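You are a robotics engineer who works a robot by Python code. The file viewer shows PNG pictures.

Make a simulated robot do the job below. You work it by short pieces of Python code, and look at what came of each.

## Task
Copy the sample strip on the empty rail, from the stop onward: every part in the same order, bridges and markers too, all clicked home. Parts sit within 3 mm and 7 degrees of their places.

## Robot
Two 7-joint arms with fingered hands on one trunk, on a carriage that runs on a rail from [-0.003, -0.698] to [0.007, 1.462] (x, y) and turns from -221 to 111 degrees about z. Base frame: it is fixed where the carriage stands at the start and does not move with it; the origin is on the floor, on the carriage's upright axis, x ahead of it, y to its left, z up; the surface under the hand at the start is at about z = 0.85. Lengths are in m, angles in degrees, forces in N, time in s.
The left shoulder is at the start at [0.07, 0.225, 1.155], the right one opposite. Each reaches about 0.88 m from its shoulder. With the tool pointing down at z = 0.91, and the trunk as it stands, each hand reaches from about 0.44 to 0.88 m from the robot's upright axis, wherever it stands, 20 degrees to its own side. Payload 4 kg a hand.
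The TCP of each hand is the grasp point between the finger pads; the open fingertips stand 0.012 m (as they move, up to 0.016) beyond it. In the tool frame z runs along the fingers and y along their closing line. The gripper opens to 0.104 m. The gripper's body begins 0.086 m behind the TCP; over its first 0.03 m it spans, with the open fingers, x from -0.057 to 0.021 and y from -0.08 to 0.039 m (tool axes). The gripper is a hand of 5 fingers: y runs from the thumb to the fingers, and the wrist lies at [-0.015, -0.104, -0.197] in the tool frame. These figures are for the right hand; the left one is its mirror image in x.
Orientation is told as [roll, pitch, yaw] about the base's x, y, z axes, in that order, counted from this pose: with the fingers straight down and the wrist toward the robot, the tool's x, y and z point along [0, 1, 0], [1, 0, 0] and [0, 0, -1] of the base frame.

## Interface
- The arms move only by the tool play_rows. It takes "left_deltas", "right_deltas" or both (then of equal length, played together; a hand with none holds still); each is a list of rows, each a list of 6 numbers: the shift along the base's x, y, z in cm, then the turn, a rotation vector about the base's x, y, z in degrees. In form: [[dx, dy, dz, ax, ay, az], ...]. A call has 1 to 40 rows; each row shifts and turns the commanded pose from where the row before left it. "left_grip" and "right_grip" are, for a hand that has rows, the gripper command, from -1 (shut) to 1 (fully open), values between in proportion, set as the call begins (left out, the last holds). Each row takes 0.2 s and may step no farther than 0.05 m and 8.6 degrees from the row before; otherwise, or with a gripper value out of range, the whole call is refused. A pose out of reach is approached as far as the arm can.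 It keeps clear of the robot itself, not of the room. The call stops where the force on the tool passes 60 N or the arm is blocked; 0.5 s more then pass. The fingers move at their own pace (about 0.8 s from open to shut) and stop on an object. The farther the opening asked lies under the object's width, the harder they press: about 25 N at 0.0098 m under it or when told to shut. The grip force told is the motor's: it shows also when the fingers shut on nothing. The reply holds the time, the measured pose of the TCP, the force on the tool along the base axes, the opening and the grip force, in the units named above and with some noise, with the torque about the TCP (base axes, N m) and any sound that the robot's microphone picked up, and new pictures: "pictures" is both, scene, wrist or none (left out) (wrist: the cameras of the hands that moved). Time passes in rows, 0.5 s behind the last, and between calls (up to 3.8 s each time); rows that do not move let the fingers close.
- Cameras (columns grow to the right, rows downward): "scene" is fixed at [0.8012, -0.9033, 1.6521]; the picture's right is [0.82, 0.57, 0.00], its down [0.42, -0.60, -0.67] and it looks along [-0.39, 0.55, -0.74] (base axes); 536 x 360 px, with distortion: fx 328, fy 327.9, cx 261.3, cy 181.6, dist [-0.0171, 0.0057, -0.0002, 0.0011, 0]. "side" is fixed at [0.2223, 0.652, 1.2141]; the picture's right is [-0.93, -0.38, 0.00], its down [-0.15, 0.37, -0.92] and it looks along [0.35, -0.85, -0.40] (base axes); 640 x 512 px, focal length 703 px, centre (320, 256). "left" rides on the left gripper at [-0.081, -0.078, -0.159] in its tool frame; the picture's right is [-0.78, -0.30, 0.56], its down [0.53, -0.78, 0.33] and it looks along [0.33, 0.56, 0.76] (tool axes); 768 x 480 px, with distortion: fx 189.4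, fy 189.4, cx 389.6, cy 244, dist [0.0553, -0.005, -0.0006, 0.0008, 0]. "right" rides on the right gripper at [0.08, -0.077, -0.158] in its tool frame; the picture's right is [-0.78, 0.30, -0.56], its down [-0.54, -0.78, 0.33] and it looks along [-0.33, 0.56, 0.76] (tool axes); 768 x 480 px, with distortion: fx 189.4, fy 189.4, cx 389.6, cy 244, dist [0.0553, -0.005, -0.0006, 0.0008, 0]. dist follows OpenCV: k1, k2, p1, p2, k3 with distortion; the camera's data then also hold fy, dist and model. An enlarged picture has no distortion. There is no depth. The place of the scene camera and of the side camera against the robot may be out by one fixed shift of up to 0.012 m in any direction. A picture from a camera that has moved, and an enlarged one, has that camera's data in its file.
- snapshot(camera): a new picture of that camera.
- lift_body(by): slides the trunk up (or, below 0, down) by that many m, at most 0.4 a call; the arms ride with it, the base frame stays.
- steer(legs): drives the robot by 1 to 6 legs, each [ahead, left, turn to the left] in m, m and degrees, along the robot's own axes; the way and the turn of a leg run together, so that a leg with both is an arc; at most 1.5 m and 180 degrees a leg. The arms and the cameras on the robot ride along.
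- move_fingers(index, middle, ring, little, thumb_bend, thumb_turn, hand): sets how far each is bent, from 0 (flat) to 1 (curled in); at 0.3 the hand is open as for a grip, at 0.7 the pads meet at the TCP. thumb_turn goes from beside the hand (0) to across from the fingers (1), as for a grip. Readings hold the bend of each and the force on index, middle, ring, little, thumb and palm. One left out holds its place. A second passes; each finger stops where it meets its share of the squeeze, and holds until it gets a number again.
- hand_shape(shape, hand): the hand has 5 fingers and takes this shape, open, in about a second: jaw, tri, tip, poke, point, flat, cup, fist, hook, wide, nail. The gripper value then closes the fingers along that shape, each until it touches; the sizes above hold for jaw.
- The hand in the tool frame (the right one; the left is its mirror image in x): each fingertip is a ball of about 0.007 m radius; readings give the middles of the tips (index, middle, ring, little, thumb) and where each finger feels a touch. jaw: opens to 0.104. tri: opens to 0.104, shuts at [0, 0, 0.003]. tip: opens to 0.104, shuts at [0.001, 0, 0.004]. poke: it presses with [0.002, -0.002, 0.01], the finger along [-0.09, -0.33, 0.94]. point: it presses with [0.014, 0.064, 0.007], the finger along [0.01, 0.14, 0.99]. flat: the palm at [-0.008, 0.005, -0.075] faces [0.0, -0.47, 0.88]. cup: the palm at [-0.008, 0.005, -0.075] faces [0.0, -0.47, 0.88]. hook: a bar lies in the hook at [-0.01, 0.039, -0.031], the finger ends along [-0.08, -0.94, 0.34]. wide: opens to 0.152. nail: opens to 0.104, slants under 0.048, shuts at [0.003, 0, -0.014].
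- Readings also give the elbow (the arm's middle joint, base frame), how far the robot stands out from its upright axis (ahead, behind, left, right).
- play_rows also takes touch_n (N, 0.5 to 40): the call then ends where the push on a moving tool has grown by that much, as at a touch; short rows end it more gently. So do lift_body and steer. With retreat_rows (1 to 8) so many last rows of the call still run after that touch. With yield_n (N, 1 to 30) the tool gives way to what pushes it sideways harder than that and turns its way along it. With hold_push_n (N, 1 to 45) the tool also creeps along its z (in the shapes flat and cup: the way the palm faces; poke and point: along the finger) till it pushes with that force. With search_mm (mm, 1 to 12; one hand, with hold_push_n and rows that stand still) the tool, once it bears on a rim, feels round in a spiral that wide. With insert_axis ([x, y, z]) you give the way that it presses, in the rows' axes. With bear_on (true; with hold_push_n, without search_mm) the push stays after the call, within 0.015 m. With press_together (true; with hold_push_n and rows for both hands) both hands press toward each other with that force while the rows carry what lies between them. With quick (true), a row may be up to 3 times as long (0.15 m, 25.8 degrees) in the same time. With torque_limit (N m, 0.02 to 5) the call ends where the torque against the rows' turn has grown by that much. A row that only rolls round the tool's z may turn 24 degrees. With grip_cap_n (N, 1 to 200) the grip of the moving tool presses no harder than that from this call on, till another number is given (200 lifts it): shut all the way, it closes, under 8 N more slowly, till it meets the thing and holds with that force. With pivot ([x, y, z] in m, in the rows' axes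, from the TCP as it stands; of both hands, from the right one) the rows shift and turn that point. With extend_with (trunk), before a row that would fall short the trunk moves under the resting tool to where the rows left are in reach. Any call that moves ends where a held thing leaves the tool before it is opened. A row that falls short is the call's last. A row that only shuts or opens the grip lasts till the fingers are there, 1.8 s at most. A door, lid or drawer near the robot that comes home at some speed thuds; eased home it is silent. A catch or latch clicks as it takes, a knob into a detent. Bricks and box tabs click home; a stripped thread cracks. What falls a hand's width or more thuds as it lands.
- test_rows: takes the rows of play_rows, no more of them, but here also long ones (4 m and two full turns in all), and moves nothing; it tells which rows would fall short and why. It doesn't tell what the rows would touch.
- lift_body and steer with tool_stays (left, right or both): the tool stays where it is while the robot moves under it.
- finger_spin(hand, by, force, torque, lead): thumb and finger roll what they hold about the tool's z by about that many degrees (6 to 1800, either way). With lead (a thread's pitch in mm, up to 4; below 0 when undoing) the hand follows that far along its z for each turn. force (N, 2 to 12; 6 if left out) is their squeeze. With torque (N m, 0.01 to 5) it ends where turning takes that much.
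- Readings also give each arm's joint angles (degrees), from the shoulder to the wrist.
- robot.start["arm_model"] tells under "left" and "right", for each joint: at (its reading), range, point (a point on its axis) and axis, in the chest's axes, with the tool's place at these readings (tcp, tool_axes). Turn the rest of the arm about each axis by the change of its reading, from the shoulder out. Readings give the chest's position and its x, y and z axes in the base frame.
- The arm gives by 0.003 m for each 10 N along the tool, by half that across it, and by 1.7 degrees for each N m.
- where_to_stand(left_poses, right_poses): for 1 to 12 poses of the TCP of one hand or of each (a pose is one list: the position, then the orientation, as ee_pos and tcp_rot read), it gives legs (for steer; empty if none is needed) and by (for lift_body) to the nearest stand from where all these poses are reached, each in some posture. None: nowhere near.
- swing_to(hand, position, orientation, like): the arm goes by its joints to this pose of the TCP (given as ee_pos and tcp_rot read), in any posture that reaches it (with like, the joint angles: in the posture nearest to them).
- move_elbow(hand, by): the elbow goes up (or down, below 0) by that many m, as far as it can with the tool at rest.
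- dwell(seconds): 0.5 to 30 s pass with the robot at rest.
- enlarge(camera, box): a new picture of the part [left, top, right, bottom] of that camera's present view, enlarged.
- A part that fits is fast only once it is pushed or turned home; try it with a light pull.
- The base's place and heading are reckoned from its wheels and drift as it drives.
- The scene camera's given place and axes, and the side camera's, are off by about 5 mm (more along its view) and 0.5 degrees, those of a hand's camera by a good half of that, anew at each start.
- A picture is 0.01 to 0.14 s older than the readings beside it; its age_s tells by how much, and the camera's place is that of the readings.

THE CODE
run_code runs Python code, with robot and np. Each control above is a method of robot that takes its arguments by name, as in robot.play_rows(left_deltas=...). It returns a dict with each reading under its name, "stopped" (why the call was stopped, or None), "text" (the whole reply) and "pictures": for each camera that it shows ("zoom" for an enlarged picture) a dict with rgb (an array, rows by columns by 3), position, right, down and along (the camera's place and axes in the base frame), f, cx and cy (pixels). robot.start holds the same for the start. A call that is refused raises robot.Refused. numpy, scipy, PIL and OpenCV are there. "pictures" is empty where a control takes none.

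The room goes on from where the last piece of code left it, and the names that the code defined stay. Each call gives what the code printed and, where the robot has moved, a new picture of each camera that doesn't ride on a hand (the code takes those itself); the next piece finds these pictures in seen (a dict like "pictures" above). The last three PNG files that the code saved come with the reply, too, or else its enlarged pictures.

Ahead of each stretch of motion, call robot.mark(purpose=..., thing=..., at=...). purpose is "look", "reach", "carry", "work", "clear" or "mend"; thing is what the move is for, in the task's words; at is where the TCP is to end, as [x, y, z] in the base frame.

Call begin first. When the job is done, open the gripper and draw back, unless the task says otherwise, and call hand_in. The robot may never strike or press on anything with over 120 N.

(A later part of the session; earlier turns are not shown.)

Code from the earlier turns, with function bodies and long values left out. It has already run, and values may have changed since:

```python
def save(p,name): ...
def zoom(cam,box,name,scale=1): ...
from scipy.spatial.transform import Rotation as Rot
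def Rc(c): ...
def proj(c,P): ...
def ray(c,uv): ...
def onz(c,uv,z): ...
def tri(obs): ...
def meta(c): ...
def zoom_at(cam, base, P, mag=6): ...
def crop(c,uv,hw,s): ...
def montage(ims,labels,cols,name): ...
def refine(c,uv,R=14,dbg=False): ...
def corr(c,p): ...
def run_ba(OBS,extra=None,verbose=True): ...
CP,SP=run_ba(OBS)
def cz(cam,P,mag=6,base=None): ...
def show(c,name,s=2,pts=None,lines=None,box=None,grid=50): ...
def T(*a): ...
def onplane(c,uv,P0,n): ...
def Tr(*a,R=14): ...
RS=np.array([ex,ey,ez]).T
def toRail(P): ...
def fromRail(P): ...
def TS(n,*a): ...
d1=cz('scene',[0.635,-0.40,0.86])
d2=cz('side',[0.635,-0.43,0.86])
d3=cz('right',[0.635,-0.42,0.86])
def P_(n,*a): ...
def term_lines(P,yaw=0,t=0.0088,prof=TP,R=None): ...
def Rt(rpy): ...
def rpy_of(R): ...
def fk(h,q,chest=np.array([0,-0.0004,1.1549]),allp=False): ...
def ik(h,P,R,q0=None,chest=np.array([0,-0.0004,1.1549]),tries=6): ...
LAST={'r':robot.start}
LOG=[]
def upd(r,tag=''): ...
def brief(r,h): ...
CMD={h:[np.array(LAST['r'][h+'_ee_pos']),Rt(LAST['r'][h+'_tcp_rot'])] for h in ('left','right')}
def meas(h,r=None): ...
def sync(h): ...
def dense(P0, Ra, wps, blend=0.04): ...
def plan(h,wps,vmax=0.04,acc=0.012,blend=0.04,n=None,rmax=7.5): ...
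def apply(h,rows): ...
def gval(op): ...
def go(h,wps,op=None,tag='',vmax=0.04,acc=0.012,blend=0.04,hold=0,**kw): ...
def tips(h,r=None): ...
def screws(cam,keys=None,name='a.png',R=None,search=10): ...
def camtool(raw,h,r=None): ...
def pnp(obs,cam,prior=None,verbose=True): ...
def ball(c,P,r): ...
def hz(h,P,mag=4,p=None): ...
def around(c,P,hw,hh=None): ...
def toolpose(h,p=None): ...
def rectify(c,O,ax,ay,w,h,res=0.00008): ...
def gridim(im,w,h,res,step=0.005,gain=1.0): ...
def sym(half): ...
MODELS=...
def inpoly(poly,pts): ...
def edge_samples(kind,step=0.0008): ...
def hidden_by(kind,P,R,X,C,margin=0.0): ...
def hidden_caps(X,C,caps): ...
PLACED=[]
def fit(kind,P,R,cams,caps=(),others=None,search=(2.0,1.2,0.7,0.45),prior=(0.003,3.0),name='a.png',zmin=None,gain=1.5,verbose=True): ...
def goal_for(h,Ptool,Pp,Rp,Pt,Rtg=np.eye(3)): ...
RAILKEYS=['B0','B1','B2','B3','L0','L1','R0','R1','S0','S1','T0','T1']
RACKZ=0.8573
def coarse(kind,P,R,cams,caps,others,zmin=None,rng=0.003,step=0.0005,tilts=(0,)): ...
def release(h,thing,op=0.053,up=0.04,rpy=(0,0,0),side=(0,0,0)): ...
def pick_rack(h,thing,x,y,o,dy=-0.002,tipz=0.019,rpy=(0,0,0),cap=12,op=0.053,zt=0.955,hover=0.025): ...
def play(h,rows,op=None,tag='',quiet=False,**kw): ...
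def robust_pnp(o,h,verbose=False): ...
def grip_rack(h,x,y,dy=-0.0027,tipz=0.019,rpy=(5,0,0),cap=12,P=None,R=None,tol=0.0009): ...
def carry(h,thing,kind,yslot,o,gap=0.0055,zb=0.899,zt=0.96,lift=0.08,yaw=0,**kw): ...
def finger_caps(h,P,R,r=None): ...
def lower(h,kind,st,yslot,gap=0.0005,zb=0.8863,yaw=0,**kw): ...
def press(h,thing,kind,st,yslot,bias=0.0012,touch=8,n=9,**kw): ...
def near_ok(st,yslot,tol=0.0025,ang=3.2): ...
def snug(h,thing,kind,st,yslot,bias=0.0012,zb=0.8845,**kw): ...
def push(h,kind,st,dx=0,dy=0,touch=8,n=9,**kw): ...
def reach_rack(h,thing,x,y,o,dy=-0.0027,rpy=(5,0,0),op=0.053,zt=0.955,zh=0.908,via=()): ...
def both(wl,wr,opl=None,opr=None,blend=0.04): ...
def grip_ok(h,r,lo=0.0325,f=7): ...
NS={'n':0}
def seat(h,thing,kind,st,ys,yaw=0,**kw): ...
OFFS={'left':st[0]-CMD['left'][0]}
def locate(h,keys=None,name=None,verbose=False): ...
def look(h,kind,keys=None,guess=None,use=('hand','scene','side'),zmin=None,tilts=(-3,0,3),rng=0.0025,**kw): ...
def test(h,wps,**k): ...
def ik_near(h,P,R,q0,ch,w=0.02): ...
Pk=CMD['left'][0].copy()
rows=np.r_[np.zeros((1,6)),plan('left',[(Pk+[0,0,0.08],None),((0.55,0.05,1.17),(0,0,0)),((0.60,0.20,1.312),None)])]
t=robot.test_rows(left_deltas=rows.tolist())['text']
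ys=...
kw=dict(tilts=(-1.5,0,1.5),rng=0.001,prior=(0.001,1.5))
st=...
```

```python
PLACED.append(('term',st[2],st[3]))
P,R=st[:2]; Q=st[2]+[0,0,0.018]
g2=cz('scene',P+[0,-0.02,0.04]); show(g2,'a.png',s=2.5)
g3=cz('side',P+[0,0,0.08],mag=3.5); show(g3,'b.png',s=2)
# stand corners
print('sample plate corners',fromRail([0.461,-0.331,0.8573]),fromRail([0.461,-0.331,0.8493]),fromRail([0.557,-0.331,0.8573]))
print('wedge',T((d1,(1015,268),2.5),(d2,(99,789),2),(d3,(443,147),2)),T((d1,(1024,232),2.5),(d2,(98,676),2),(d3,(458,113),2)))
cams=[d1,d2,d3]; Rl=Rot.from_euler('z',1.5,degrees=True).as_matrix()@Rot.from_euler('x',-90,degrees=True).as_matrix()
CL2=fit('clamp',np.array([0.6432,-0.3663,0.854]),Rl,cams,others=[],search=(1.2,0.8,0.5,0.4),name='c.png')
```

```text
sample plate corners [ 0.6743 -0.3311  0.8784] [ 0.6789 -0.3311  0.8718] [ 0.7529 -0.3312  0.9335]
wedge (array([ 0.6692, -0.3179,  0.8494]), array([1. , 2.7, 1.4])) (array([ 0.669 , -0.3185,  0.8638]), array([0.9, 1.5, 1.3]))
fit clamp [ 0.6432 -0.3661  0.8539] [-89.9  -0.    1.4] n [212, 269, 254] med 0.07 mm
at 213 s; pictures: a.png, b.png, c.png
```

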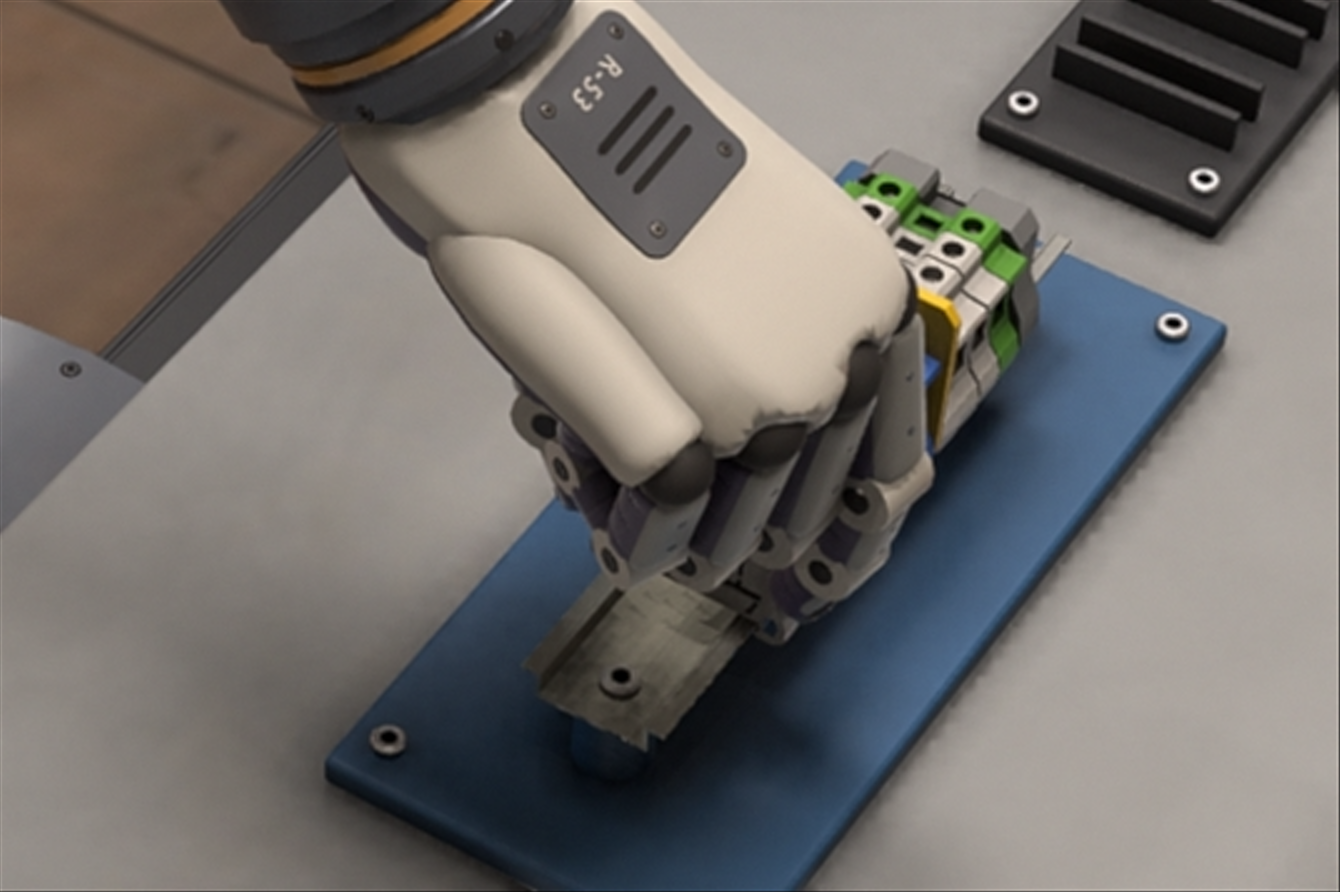

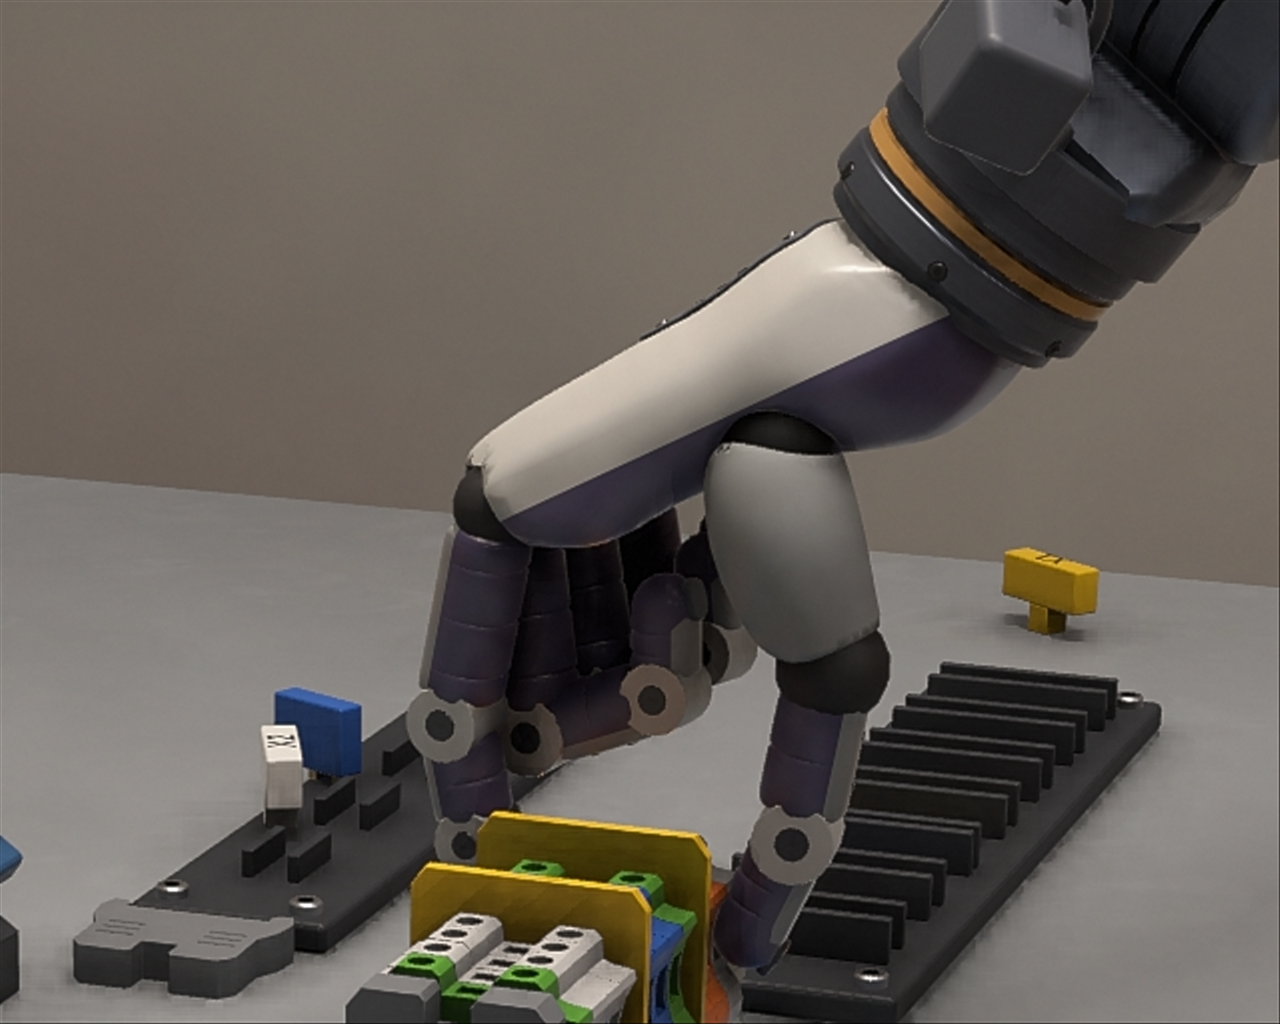

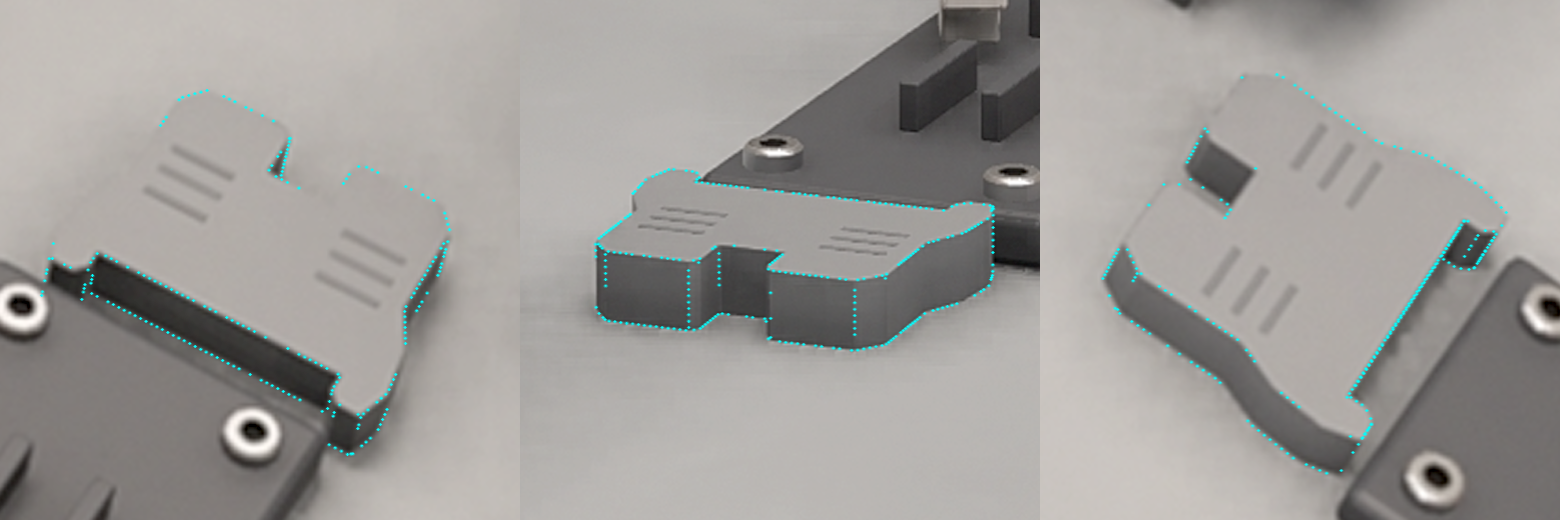

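```python
def hand_caps(half=0.0245):
    # right hand, tool frame; half = distance of tip centres from the middle
    s=half-0.0245; A=np.array
    i=A([0,half-0.0005,0.004]); dip=A([0.0013,0.0326+0.75*s,-0.011]); pip=A([0.004,0.038+0.42*s,-0.036]); k=A([0.009,0.031,-0.077])
    th=A([0,-half-0.001,0.003]); ip=A([0,-0.0352-0.75*s,-0.0177]); mcp=A([0,-0.043-0.3*s,-0.048]); tb=A([0,-0.030,-0.088])
    c=[('itip',i,i,0.0068),('i3',i+(dip-i)*0.4,dip,0.007),('idip',dip-[0.002,0,0],dip+[0.002,0,0],0.0075),('i2',dip,pip,0.008),('ipip',pip-[0.002,0,0],pip+[0.002,0,0],0.0085),('i1',pip,k,0.0095),
       ('ttip',th,th,0.0076),('t3',th+(ip-th)*0.4,ip,0.0078),('tip_',ip-[0.002,0,0],ip+[0.002,0,0],0.0085),('t2',ip,mcp,0.0095),('t1',mcp+(tb-mcp)*0.3,tb,0.015)]
    for n,p,d,t,kk in (('m',[-0.010,0.023,-0.033],[-0.0095,-0.003,-0.043],[-0.009,-0.004,-0.053],[-0.011,0.031,-0.078]),('r',[-0.028,0.021,-0.039],[-0.026,-0.005,-0.049],[-0.025,-0.007,-0.060],[-0.030,0.028,-0.080]),('l',[-0.0435,0.015,-0.050],[-0.039,-0.005,-0.057],[-0.0366,-0.007,-0.067],[-0.048,0.022,-0.083])):
        c+=[(n+'1',A(p),A(kk),0.009),(n+'2',A(p),A(d),0.0088),(n+'3',A(d),A(t),0.008),(n+'palm',A(kk),A([kk[0]*0.75-0.002,-0.05,-0.122]),0.0125)]
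    c+=[('ipalm',k,A([0.006,-0.05,-0.122]),0.0145),('flange',A([-0.015,-0.084,-0.165]),A([-0.015,-0.104,-0.197]),0.046),('cam',A([0.088,-0.09,-0.172]),A([0.03,-0.1,-0.19]),0.024)]
    return c
def capslines(c,P,R,caps):
    L=[]
    for n,a,b,rad in caps:
        for q in (a,b): L.append(ball(c,R@q+P,rad))
        L.append(np.array([R@a+P,R@b+P]))
    return L
show(g2,'a.png',s=2.5,lines=capslines(g2,P,R,hand_caps())); show(g3,'b.png',s=2,lines=capslines(g3,P,R,hand_caps()))
def box(lo,hi,Rb=np.eye(3),f=None):
    lo,hi=np.array(lo,float),np.array(hi,float); c=(lo+hi)/2
    return (c if f is None else f(c),Rb,(hi-lo)/2)
ENV={'table':box([0.33,-0.82,0.8],[1.0,0.4,0.8493]),'board':box([0.461,-0.331,0.849],[0.557,-0.107,0.8573]),'boardscrew':box([0.4655,-0.3262,0.849],[0.5525,-0.319,0.8603]),'rail':box([0.4916,-0.309,0.857],[0.5266,-0.129,0.885]),
 'strip':box([0.485,-0.2705,0.881],[0.533,-0.157,0.9187]),'plate1':box([0.485,-0.2055,0.881],[0.533,-0.202,0.927]),'plate2':box([0.485,-0.2438,0.881],[0.533,-0.2407,0.927]),
 'rackR':box([0.479,-0.639,0.849],[0.539,-0.3676,0.8603]),'ribsR':box([0.485,-0.619,0.849],[0.533,-0.387,0.8675]),
 'tray':box([0.6156,-0.636,0.849],[0.6616,-0.3706,0.8573]),'trayscrew':box([0.618,-0.380,0.849],[0.659,-0.373,0.8603]),'trayribs':box([0.632,-0.614,0.849],[0.645,-0.392,0.8635]),
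 'splate':box([0.461,-0.331,0.8493],[0.557,-0.107,0.8573],RS,fromRail),'sscrew':box([0.4655,-0.3262,0.849],[0.5525,-0.319,0.8603],RS,fromRail),'srail':box([0.4916,-0.309,0.857],[0.5266,-0.129,0.885],RS,fromRail),
 'sstrip':box([0.485,-0.281,0.881],[0.533,-0.157,0.932],RS,fromRail),'wedge':box([0.669,-0.3185,0.849],[0.765,-0.119,0.866]),'lug':box([0.70,-0.338,0.849],[0.722,-0.318,0.855])}
def obox(c,yaw,half): return (np.array(c,float),Rot.from_euler('z',yaw,degrees=True).as_matrix(),np.array(half,float))
LOOSE={'X2':obox([0.6537,-0.4418,0.8676],-65.7,[0.016,0.0043,0.0103]),'blue':obox([0.6606,-0.4846,0.8676],-24.1,[0.0126,0.0037,0.0103]),'red3':obox([0.586,-0.414,0.853],60,[0.0126,0.012,0.0037]),
 'red2':obox([0.675,-0.6436,0.8596],67.7,[0.0081,0.0037,0.0103]),'X1':obox([0.531,-0.7358,0.8596],-35.3,[0.016,0.0043,0.0103])}
def clear(P,R,half=0.0245,env=None,skip=(),top=4):
    out=[]; env=env or (ENV|LOOSE)
    for n,a,b,rad in hand_caps(half):
        X=(a+(b-a)*np.linspace(0,1,12)[:,None])@R.T+P
        for k,(c,Rb,h) in env.items():
            if (n,k) in skip or k in skip: continue
            q=abs((X-c)@Rb)-h; d=(np.linalg.norm(np.maximum(q,0),axis=1)+np.minimum(q.max(1),0)).min()-rad
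            out.append((round(float(d)*1000,1),n,k))
    return sorted(out)[:top]
sk=[(f,'table') for f in ('itip','ttip','i3','t3')]
for s_ in (0.016,0.019):
  for al in (0,10,15,20,25,30):
    Rg=Rt([-al,0,1.4]); Pg=CL2[0]+CL2[1]@[0,0,s_]; Pg[2]=0.8565; Pg=Pg-Rg@[0,-0.0008,0.0035]
    print(s_,al,'open',clear(Pg,Rg,0.0305,skip=sk,top=3),'shut',clear(Pg,Rg,0.0245,skip=sk,top=2))
sk2=[(f,'strip') for f in ('itip','ttip','i3','t3')]
for be in (45,55,60,65,70,75,80):
    Rg=Rt([be,0,0]); Pg=np.array([0.5091,-0.2756-0.0025,0.881+0.019])-Rg@[0,-0.0008,0.0035]
    print(be,clear(Pg,Rg,0.0245,skip=sk2),ik('right',Pg,Rg,np.array(LAST['r']['right_joint angles']),tries=3))
```

```text
0.016 0 open [(6.4, 'ipip', 'splate'), (7.0, 'i1', 'splate'), (7.1, 'i2', 'splate')] shut [(7.3, 'ipip', 'splate'), (7.5, 'i2', 'splate')]
0.016 10 open [(0.7, 'ipip', 'splate'), (1.1, 'i1', 'splate'), (1.6, 'i2', 'splate')] shut [(2.0, 'ipip', 'splate'), (2.3, 'i1', 'splate')]
0.016 15 open [(-1.6, 'ipip', 'splate'), (-1.5, 'i1', 'splate'), (-1.3, 'i2', 'splate')] shut [(-0.4, 'i2', 'splate'), (-0.2, 'i1', 'splate')]
0.016 20 open [(-4.1, 'ipip', 'sscrew'), (-4.0, 'i2', 'splate'), (-3.5, 'i1', 'splate')] shut [(-3.2, 'ipip', 'sscrew'), (-3.1, 'i2', 'splate')]
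0.016 25 open [(-7.3, 'ipip', 'sscrew'), (-6.8, 'i2', 'splate'), (-6.5, 'i1', 'sscrew')] shut [(-6.0, 'ipip', 'sscrew'), (-5.6, 'i2', 'splate')]
0.016 30 open [(-9.3, 'i1', 'sscrew'), (-9.1, 'ipip', 'sscrew'), (-8.9, 'i2', 'splate')] shut [(-7.9, 'i1', 'sscrew'), (-7.8, 'i2', 'splate')]
0.019 0 open [(4.1, 'i2', 'splate'), (4.1, 'ipip', 'splate'), (4.3, 'idip', 'splate')] shut [(4.5, 'i2', 'splate'), (4.7, 'idip', 'splate')]
0.019 10 open [(-1.2, 'i2', 'splate'), (-0.6, 'i1', 'splate'), (-0.5, 'ipip', 'splate')] shut [(-0.5, 'i2', 'splate'), (0.8, 'i1', 'splate')]
0.019 15 open [(-3.9, 'i2', 'splate'), (-3.2, 'ipip', 'sscrew'), (-2.5, 'i1', 'sscrew')] shut [(-3.0, 'i2', 'splate'), (-2.1, 'ipip', 'sscrew')]
0.019 20 open [(-6.4, 'i2', 'splate'), (-6.0, 'ipip', 'sscrew'), (-5.6, 'i1', 'sscrew')] shut [(-5.4, 'i2', 'splate'), (-4.5, 'ipip', 'sscrew')]
0.019 25 open [(-8.6, 'i2', 'splate'), (-7.8, 'i1', 'sscrew'), (-7.5, 'ipip', 'sscrew')] shut [(-7.3, 'i2', 'splate'), (-6.3, 'i1', 'sscrew')]
0.019 30 open [(-10.2, 'i2', 'splate'), (-9.3, 'i1', 'sscrew'), (-9.2, 'i2', 'sscrew')] shut [(-9.4, 'i2', 'splate'), (-8.7, 'i2', 'sscrew')]
45 [(9.4, 'ttip', 'rail'), (9.6, 'itip', 'rail'), (10.7, 'idip', 'strip'), (11.4, 'i2', 'strip')] (array([-44., 119.,   5., 110.,  52.,  16.,  97.]), 0.0, 22.0)
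55 [(9.3, 'ttip', 'rail'), (9.6, 'itip', 'rail'), (12.5, 'idip', 'strip'), (13.0, 'i2', 'strip')] (array([-50., 119.,   5., 105.,  56.,  29.,  97.]), 0.0, 16.0)
60 [(9.3, 'ttip', 'rail'), (9.7, 'itip', 'rail'), (13.3, 'idip', 'strip'), (13.7, 'i2', 'strip')] (array([  82.,   81., -111.,  103.,   -4.,   22.,  145.]), 0.0, 27.0)
65 [(9.2, 'ttip', 'rail'), (9.7, 'itip', 'rail'), (12.3, 'r1', 'rail'), (12.5, 'r2', 'rail')] (array([  74.,   80., -104.,  101.,    5.,   26.,  139.]), 0.0, 33.0)
70 [(7.8, 'lpalm', 'ribsR'), (9.2, 'ttip', 'rail'), (9.7, 'itip', 'rail'), (10.4, 'r1', 'rail')] (array([ 67.,  79., -99.,  98.,  12.,  31., 134.]), 0.0, 38.0)
75 [(1.3, 'lpalm', 'ribsR'), (3.2, 'lpalm', 'rackR'), (5.8, 'l1', 'rackR'), (6.5, 'l1', 'ribsR')] (array([ 62.,  78., -96.,  96.,  18.,  35., 130.]), 0.0, 42.0)
80 [(-5.9, 'lpalm', 'ribsR'), (-5.1, 'lpalm', 'rackR'), (-1.7, 'l1', 'rackR'), (2.7, 'l1', 'board')] (array([ 58.,  77., -94.,  94.,  23.,  39., 128.]), 0.0, 44.0)
at 213 s; pictures: a.png, b.png
```

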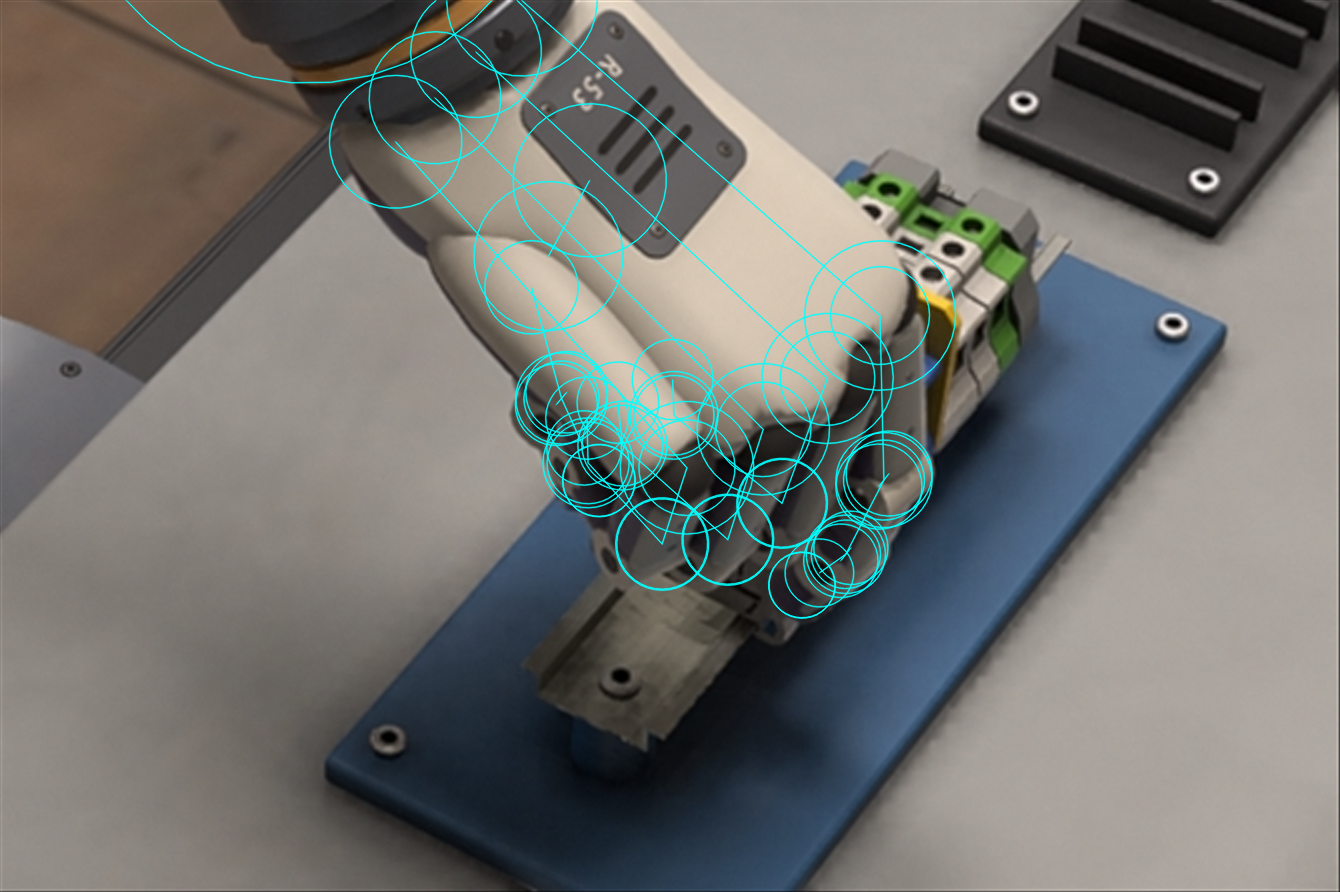

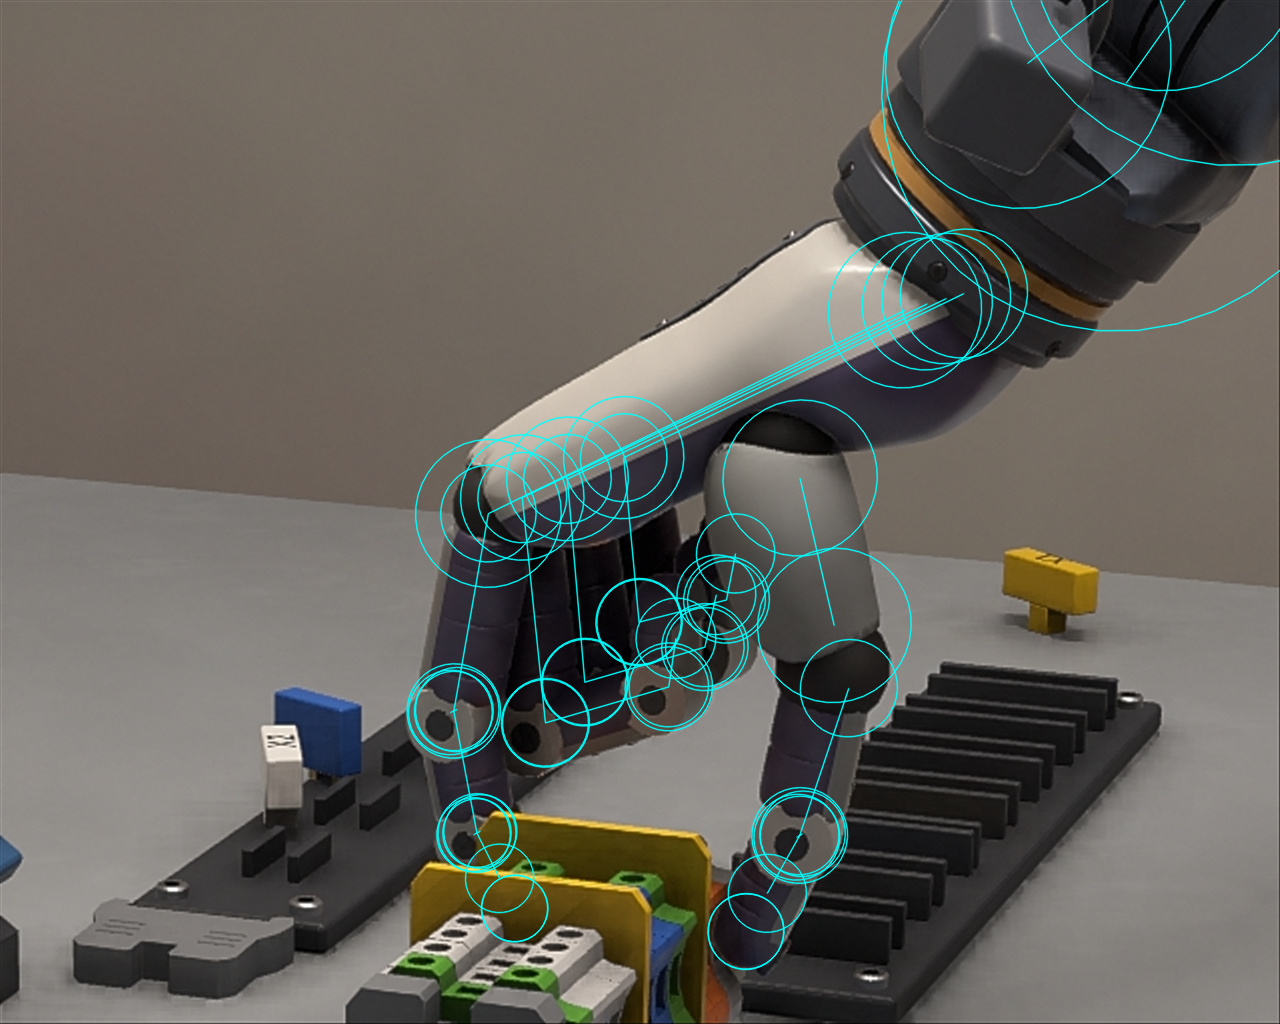

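```python
import inspect
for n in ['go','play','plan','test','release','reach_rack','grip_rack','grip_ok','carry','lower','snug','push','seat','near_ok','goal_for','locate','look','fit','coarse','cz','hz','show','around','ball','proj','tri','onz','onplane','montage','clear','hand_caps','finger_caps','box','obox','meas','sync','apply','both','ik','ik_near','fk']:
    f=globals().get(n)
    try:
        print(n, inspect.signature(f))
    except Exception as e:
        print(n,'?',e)
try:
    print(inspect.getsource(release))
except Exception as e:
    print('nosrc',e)
print(CMD['right'][0], rpy_of(CMD['right'][1]), OFFS)
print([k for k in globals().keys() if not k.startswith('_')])
```

```text
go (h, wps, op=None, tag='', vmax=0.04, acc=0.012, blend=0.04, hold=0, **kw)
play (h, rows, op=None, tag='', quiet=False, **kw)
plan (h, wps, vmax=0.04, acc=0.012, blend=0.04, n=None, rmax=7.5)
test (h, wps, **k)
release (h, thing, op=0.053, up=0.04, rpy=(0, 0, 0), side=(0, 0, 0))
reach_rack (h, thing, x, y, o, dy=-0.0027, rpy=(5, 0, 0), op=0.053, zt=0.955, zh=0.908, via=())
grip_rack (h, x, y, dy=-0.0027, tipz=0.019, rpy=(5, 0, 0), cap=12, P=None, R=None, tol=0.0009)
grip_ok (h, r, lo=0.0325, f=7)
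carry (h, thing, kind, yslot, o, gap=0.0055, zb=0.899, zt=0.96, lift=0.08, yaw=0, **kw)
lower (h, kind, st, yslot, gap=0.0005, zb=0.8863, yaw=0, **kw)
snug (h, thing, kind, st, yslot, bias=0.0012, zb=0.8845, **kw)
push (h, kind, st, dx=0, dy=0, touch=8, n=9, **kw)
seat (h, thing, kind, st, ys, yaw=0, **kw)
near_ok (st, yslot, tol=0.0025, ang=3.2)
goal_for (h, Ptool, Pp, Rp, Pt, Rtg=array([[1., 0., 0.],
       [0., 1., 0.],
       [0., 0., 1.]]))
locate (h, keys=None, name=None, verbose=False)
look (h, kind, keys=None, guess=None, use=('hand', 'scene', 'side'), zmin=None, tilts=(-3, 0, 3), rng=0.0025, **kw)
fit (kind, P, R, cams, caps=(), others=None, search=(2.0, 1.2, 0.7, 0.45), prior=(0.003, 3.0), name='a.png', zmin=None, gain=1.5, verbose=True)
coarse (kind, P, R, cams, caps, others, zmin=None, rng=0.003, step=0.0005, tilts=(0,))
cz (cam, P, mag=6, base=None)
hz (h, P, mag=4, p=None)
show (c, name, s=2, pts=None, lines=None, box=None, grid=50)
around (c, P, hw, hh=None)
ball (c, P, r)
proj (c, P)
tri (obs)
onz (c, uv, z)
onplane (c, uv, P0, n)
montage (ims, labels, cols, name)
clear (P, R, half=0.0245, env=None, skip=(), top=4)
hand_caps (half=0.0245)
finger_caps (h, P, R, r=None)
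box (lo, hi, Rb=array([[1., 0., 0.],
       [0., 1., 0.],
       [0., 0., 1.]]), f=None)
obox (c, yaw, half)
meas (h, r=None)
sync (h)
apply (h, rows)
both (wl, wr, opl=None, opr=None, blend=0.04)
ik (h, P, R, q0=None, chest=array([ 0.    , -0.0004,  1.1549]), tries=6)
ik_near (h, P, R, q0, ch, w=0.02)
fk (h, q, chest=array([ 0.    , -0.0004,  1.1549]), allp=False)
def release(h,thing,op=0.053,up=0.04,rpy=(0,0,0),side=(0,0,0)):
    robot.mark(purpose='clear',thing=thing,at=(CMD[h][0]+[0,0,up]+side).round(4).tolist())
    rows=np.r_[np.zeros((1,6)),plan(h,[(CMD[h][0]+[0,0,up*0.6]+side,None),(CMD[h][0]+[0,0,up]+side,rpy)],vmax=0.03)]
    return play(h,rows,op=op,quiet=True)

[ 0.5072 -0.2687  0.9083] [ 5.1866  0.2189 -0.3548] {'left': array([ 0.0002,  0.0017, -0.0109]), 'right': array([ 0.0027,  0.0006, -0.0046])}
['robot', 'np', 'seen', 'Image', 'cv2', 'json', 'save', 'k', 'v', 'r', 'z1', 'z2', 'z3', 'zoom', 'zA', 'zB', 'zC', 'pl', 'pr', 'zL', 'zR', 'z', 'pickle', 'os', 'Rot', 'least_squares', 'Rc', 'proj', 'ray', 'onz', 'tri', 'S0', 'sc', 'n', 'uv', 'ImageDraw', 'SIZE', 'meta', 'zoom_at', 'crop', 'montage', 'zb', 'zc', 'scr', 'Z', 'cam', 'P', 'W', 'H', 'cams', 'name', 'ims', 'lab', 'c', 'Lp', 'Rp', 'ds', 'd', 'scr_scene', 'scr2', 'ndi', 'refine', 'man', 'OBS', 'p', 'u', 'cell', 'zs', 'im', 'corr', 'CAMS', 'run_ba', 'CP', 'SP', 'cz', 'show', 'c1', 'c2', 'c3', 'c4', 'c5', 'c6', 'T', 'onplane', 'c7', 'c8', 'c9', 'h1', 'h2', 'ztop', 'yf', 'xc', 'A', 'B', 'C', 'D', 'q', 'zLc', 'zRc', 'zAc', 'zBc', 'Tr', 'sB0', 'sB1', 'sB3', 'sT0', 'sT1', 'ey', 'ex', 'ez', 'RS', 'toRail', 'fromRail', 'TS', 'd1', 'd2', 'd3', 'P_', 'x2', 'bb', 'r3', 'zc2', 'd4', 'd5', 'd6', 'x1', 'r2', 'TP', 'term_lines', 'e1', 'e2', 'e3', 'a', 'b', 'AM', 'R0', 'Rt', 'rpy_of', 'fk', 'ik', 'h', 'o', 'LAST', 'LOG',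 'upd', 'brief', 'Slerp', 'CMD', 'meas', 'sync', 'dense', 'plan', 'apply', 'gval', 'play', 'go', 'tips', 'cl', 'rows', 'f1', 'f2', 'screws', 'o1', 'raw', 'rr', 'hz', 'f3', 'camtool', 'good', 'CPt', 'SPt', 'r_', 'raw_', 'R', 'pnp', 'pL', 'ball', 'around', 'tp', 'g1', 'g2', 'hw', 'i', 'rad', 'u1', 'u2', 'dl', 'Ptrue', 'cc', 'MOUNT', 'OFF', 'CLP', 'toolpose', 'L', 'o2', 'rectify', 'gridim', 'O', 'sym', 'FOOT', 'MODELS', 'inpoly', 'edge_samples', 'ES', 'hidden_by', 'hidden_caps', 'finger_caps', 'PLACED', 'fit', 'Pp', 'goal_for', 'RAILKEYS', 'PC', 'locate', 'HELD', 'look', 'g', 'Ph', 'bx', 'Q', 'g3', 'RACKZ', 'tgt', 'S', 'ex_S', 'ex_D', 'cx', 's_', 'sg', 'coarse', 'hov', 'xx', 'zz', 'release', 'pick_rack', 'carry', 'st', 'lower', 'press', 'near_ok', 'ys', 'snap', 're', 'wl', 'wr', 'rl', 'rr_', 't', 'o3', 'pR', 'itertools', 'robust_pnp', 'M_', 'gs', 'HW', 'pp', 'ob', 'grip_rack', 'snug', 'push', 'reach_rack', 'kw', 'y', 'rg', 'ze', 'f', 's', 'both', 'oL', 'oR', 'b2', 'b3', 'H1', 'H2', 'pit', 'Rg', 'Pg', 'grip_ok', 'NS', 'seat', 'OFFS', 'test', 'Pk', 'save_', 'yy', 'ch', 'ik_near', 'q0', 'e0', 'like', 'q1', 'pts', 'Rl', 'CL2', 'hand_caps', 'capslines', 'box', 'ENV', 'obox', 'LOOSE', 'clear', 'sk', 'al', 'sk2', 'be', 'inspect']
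at 213 s; pictures: none, as the robot has not moved
```

```python
np.set_printoptions(precision=4,suppress=True,linewidth=160)
for k,v in MODELS.items(): print(k,v)
print(ENV.keys(), LOOSE.keys())
for k,v in ENV.items(): print(k,v if not callable(v) else '')
print(SP, RAILKEYS)
```

```text
clamp (array([[ 0.0176,  0.0042],
       [ 0.0176,  0.0018],
       [ 0.019 ,  0.    ],
       [ 0.0225,  0.    ],
       [ 0.0238,  0.0052],
       [ 0.023 ,  0.0122],
       [ 0.02  ,  0.0182],
       [ 0.0198,  0.0325],
       [ 0.017 ,  0.036 ],
       [ 0.0056,  0.036 ],
       [ 0.0046,  0.035 ],
       [ 0.0046,  0.028 ],
       [-0.0046,  0.028 ],
       [-0.0046,  0.035 ],
       [-0.0056,  0.036 ],
       [-0.017 ,  0.036 ],
       [-0.0198,  0.0325],
       [-0.02  ,  0.0182],
       [-0.023 ,  0.0122],
       [-0.0238,  0.0052],
       [-0.0225,  0.    ],
       [-0.019 ,  0.    ],
       [-0.0176,  0.0018],
       [-0.0176,  0.0042]]), 0.0093)
term (array([[ 0.0176,  0.0042],
       [ 0.0176,  0.0018],
       [ 0.019 ,  0.    ],
       [ 0.0225,  0.    ],
       [ 0.0237,  0.002 ],
       [ 0.0236,  0.0063],
       [ 0.0207,  0.0112],
       [ 0.0195,  0.0153],
       [ 0.0193,  0.0205],
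       [ 0.0203,  0.0255],
       [ 0.0222,  0.0293],
       [ 0.0219,  0.031 ],
       [ 0.0175,  0.0316],
       [ 0.0155,  0.0324],
       [ 0.0151,  0.0365],
       [ 0.014 ,  0.0377],
       [ 0.0063,  0.0377],
       [ 0.0051,  0.0365],
       [ 0.0046,  0.0332],
       [-0.0046,  0.0332],
       [-0.0051,  0.0365],
       [-0.0063,  0.0377],
       [-0.014 ,  0.0377],
       [-0.0151,  0.0365],
       [-0.0155,  0.0324],
       [-0.0175,  0.0316],
       [-0.0219,  0.031 ],
       [-0.0222,  0.0293],
       [-0.0203,  0.0255],
       [-0.0193,  0.0205],
       [-0.0195,  0.0153],
       [-0.0207,  0.0112],
       [-0.0236,  0.0063],
       [-0.0237,  0.002 ],
       [-0.0225,  0.    ],
       [-0.019 ,  0.    ],
       [-0.0176,  0.0018],
       [-0.0176,  0.0042]]), 0.0088)
plate (array([[ 0.0176,  0.0042],
       [ 0.0176,  0.0018],
       [ 0.019 ,  0.    ],
       [ 0.0225,  0.    ],
       [ 0.024 ,  0.0015],
       [ 0.024 ,  0.0423],
       [ 0.021 ,  0.0461],
       [-0.021 ,  0.0461],
       [-0.024 ,  0.0423],
       [-0.024 ,  0.0015],
       [-0.0225,  0.    ],
       [-0.019 ,  0.    ],
       [-0.0176,  0.0018],
       [-0.0176,  0.0042]]), 0.003)
marker (array([[ 0.004 ,  0.    ],
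       [ 0.004 ,  0.008 ],
       [ 0.016 ,  0.008 ],
       [ 0.016 ,  0.0206],
       [-0.016 ,  0.0206],
       [-0.016 ,  0.008 ],
       [-0.004 ,  0.008 ],
       [-0.004 ,  0.    ]]), 0.0085)
br3 (array([[ 0.0126,  0.0028],
       [ 0.0126,  0.0206],
       [-0.0126,  0.0206],
       [-0.0126,  0.0028]]), 0.0074)
br2 (array([[ 0.0081,  0.0028],
       [ 0.0081,  0.0206],
       [-0.0081,  0.0206],
       [-0.0081,  0.0028]]), 0.0074)
dict_keys(['table', 'board', 'boardscrew', 'rail', 'strip', 'plate1', 'plate2', 'rackR', 'ribsR', 'tray', 'trayscrew', 'trayribs', 'splate', 'sscrew', 'srail', 'sstrip', 'wedge', 'lug']) dict_keys(['X2', 'blue', 'red3', 'red2', 'X1'])
table (array([ 0.665 , -0.21  ,  0.8247]), array([[1., 0., 0.],
       [0., 1., 0.],
       [0., 0., 1.]]), array([0.335 , 0.61  , 0.0247]))
board (array([ 0.509 , -0.219 ,  0.8531]), array([[1., 0., 0.],
       [0., 1., 0.],
       [0., 0., 1.]]), array([0.048 , 0.112 , 0.0041]))
boardscrew (array([ 0.509 , -0.3226,  0.8546]), array([[1., 0., 0.],
       [0., 1., 0.],
       [0., 0., 1.]]), array([0.0435, 0.0036, 0.0056]))
rail (array([ 0.5091, -0.219 ,  0.871 ]), array([[1., 0., 0.],
       [0., 1., 0.],
       [0., 0., 1.]]), array([0.0175, 0.09  , 0.014 ]))
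strip (array([ 0.509 , -0.2137,  0.8999]), array([[1., 0., 0.],
       [0., 1., 0.],
       [0., 0., 1.]]), array([0.024 , 0.0568, 0.0188]))
plate1 (array([ 0.509 , -0.2037,  0.904 ]), array([[1., 0., 0.],
       [0., 1., 0.],
       [0., 0., 1.]]), array([0.024 , 0.0017, 0.023 ]))
plate2 (array([ 0.509 , -0.2422,  0.904 ]), array([[1., 0., 0.],
       [0., 1., 0.],
       [0., 0., 1.]]), array([0.024 , 0.0015, 0.023 ]))
rackR (array([ 0.509 , -0.5033,  0.8546]), array([[1., 0., 0.],
       [0., 1., 0.],
       [0., 0., 1.]]), array([0.03  , 0.1357, 0.0056]))
ribsR (array([ 0.509 , -0.503 ,  0.8582]), array([[1., 0., 0.],
       [0., 1., 0.],
       [0., 0., 1.]]), array([0.024 , 0.116 , 0.0093]))
tray (array([ 0.6386, -0.5033,  0.8531]), array([[1., 0., 0.],
       [0., 1., 0.],
       [0., 0., 1.]]), array([0.023 , 0.1327, 0.0041]))
trayscrew (array([ 0.6385, -0.3765,  0.8546]), array([[1., 0., 0.],
       [0., 1., 0.],
       [0., 0., 1.]]), array([0.0205, 0.0035, 0.0056]))
trayribs (array([ 0.6385, -0.503 ,  0.8562]), array([[1., 0., 0.],
       [0., 1., 0.],
       [0., 0., 1.]]), array([0.0065, 0.111 , 0.0073]))
splate (array([ 0.7161, -0.2191,  0.9025]), array([[ 0.8191,  0.0018, -0.5737],
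       [-0.0006,  1.    ,  0.0023],
       [ 0.5737, -0.0016,  0.8191]]), array([0.048, 0.112, 0.004]))
sscrew (array([ 0.7152, -0.3227,  0.9037]), array([[ 0.8191,  0.0018, -0.5737],
       [-0.0006,  1.    ,  0.0023],
       [ 0.5737, -0.0016,  0.8191]]), array([0.0435, 0.0036, 0.0056]))
srail (array([ 0.706 , -0.2191,  0.917 ]), array([[ 0.8191,  0.0018, -0.5737],
       [-0.0006,  1.    ,  0.0023],
       [ 0.5737, -0.0016,  0.8191]]), array([0.0175, 0.09  , 0.014 ]))
sstrip (array([ 0.6856, -0.219 ,  0.946 ]), array([[ 0.8191,  0.0018, -0.5737],
       [-0.0006,  1.    ,  0.0023],
       [ 0.5737, -0.0016,  0.8191]]), array([0.024 , 0.062 , 0.0255]))
wedge (array([ 0.717 , -0.2188,  0.8575]), array([[1., 0., 0.],
       [0., 1., 0.],
       [0., 0., 1.]]), array([0.048 , 0.0998, 0.0085]))
lug (array([ 0.711, -0.328,  0.852]), array([[1., 0., 0.],
       [0., 1., 0.],
       [0., 0., 1.]]), array([0.011, 0.01 , 0.003]))
{'B0': array([ 0.4692, -0.1151,  0.8602]), 'B1': array([ 0.5491, -0.1151,  0.8602]), 'B2': array([ 0.4691, -0.3227,  0.8602]), 'B3': array([ 0.549 , -0.3227,  0.8602]), 'L0': array([ 0.4852, -0.0671,  0.8602]), 'L1': array([ 0.5331, -0.0672,  0.8602]), 'L2': array([0.4855, 0.2284, 0.8602]), 'L3': array([0.5334, 0.2284, 0.8602]), 'R0': array([ 0.4851, -0.3736,  0.8602]), 'R1': array([ 0.533 , -0.3736,  0.8602]), 'R2': array([ 0.4849, -0.633 ,  0.8602]), 'R3': array([ 0.5329, -0.633 ,  0.8602]), 'S0': array([ 0.6217, -0.3766,  0.8602]), 'S1': array([ 0.6557, -0.3766,  0.8602]), 'S2': array([ 0.6216, -0.6299,  0.8602]), 'S3': array([ 0.6555, -0.63  ,  0.8602]), 'T0': array([ 0.5092, -0.141 ,  0.8816]), 'T1': array([ 0.509 , -0.2968,  0.8816])} ['B0', 'B1', 'B2', 'B3', 'L0', 'L1', 'R0', 'R1', 'S0', 'S1', 'T0', 'T1']
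at 213 s; pictures: none, as the robot has not moved
```

```python
h='right'
print(CL2[0])
for s_ in (0.019,0.0205,0.022):
    for ro in (0,3,6):
        R=Rt((ro,0,1.4)); tipc=CL2[0]+CL2[1]@[0,0,s_]; tipc[2]=0.8566
        P=tipc-R@[0,-0.0008,0.0035]
        print(s_,ro,clear(P,R,half=0.034,skip=(('itip','table'),('ttip','table'),('i3','table'),('t3','table')),top=3))
o=OFFS[h]
pk=np.array([0.6435,-0.3457,0.860])
for ro in (45,50,55,60,65):
    w=[(CMD[h][0]+[0,0,0.045],None),(pk+[-0.02,-0.005,0.09]-o,(2,0,1.4)),(pk-o,None),(pk+[-0.02,-0.01,0.07]-o,None),(np.array([0.51,-0.295,0.915])-o,(ro,0,0)),(np.array([0.51,-0.278,0.903])-o,None)]
    rows=plan(h,w,vmax=0.05,acc=0.03)
    print(ro,len(rows),robot.test_rows(right_deltas=rows.tolist())['text'][:400])
for l in LOG[:60]:
    try:
        if l[1].get('left_grip_force',0)>3: print(l[0],l[1]['left_opening'],l[1].get('left_touch')); break
    except Exception as e: print(type(l),str(l)[:300]); break
```

```text
[ 0.6432 -0.3661  0.8539]
0.019 0 [(3.6, 'ipip', 'splate'), (4.0, 'i2', 'splate'), (4.1, 'i1', 'splate')]
0.019 3 [(5.3, 'idip', 'splate'), (5.3, 'ipip', 'splate'), (5.6, 'i2', 'splate')]
0.019 6 [(6.0, 'idip', 'splate'), (7.1, 'i2', 'splate'), (7.1, 'ipip', 'splate')]
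0.0205 0 [(2.5, 'i2', 'splate'), (2.5, 'ipip', 'splate'), (2.9, 'i1', 'splate')]
0.0205 3 [(3.8, 'idip', 'splate'), (4.1, 'i2', 'splate'), (4.1, 'ipip', 'splate')]
0.0205 6 [(4.5, 'idip', 'splate'), (5.6, 'i2', 'splate'), (5.8, 'ipip', 'splate')]
0.022 0 [(1.0, 'i2', 'splate'), (1.6, 'ipip', 'splate'), (1.7, 'idip', 'splate')]
0.022 3 [(2.4, 'idip', 'splate'), (2.6, 'i2', 'splate'), (3.1, 'ipip', 'splate')]
0.022 6 [(3.1, 'idip', 'splate'), (4.1, 'i2', 'splate'), (4.7, 'ipip', 'splate')]
45 14 every row is in reach
right fingertips at the last pose, as now bent (base frame): [[0.534, -0.277, 0.9], [0.507, -0.327, 0.939], [0.504, -0.344, 0.93], [0.503, -0.356, 0.927], [0.484, -0.277, 0.901]]
50 14 every row is in reach
right fingertips at the last pose, as now bent (base frame): [[0.534, -0.276, 0.901], [0.508, -0.33, 0.935], [0.505, -0.346, 0.925], [0.504, -0.358, 0.92], [0.484, -0.277, 0.902]]
55 15 right hand would fall short: row 14, 15 (row 14: joint 1, 5 at its end (1 is at the shoulder); short by 0.009 m and 3.0 degrees; another posture of the arm reaches the last pose; with extend_with the robot looks for a place from which the rows are in reach)
right fingertips at the last pose, as now bent (base frame): [[0.534, -0.276, 0.901], [0.508, -0.332, 0.93], [0.505, -0.348, 0.919], [0.504, -
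60 16 right hand would fall short: row 14, 15 (row 14: joint 1, 5 at its end (1 is at the shoulder); short by 0.005 m and 3.0 degrees; another posture of the arm reaches the last pose; with extend_with the robot looks for a place from which the rows are in reach)
right fingertips at the last pose, as now bent (base frame): [[0.534, -0.276, 0.901], [0.507, -0.335, 0.926], [0.504, -0.349, 0.913], [0.503, 
65 16 right hand would fall short: row 14, 15 (row 14: joint 1, 5 at its end (1 is at the shoulder); short by 0.011 m and 7.0 degrees; another posture of the arm reaches the last pose; with extend_with the robot looks for a place from which the rows are in reach)
right fingertips at the last pose, as now bent (base frame): [[0.534, -0.276, 0.902], [0.507, -0.336, 0.921], [0.504, -0.349, 0.907], [0.503,
at 213 s; pictures: scene, side
```

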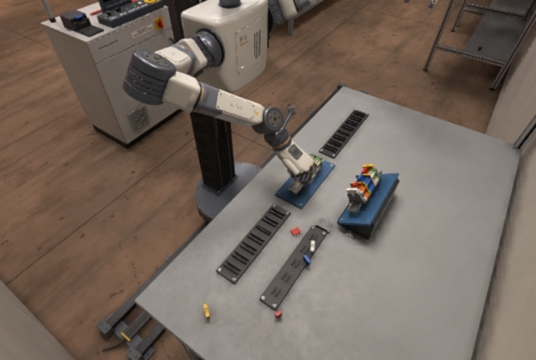

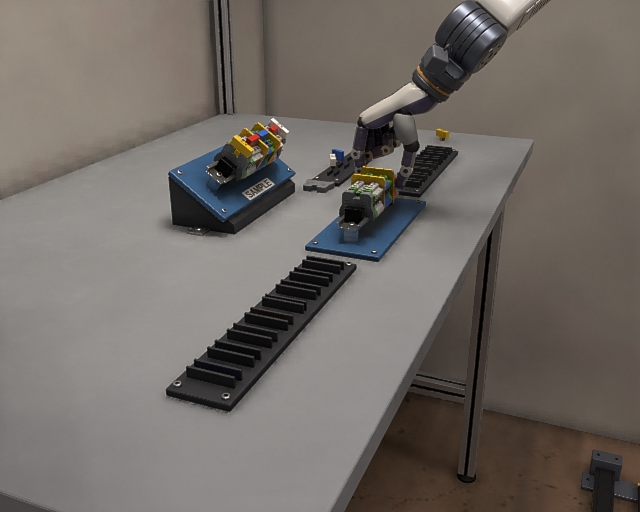

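```python
h='right'
r=release(h,'white terminal 4',op=0.054,rpy=(4,0,0),up=0.04,side=(0,-0.002,0))
print(r['stopped'],r['right_ft_force'])
o=OFFS[h].copy()
Rg=Rt((2,0,1.4)); tipc=CL2[0]+CL2[1]@[0,0,0.020]; tipc[2]=0.8566; Pg=tipc-Rg@[0,-0.0008,0.0035]
print('pick TCP',Pg)
robot.mark(purpose='reach',thing='end clamp 2',at=Pg.round(4).tolist())
hov=Pg+[0,-0.005,0.028]
w=[(np.array([0.585,-0.352,0.955])-o,(3,0,1)),(hov+[-0.003,-0.002,0.035]-o,Rg),(hov-o,None)]
print(test(h,w,blend=0.03))
for p,_ in w: print(clear(p+o,Rg,half=0.034,top=2))
r=go(h,w,blend=0.03)
P,R=locate(h,verbose=True); print(P,rpy_of(R),OFFS[h],NS)
```

```text
None [-0.1, -0.7, 1.2]
pick TCP [ 0.6435 -0.3462  0.8601]
(9, 'every row is in reach')
[(65.9, 'idip', 'sstrip'), (67.2, 'i2', 'sstrip')]
[(32.8, 'itip', 'splate'), (33.2, 'itip', 'sscrew')]
[(12.6, 'idip', 'splate'), (12.6, 'itip', 'splate')]
t 217.5 stopped None | ee_pos=[0.6419, -0.3521, 0.8874] tcp_rot=[2.2, -0.1, 1.1] ft_force=[0.1, 0.7, 0.7] torque=[-0.01, 0.0, 0.0] opening=0.0553 gripper_force=0.1 finger forces=[0.1, 0.0, 0.0, 0.1, 0.0, 0.0] joint angles=[-58.7, 134.6, 26.7, 89.4, 85.4, -21.0, 48.9]
   > right joints allow a turn about the tool's z of: [60.0, 0.0]
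   cmd [ 0.6409 -0.3518  0.8927] [2.  0.  1.4]
['B3', 'R1', 'S1', 'T1'] [0.1 0.1 0.1 0. ]
tool [ 0.6433 -0.3498  0.8859] [2.3 0.  1. ] off [ 2.4  2.  -6.7] screws 4 err 0.1
[ 0.6433 -0.3498  0.8859] [2.3044 0.0045 0.9974] [ 0.0024  0.002  -0.0067] {'n': 4}
at 218 s; pictures: scene, side, 1917_zoom.png, 1918_zoom.png, 1919_zoom.png
```

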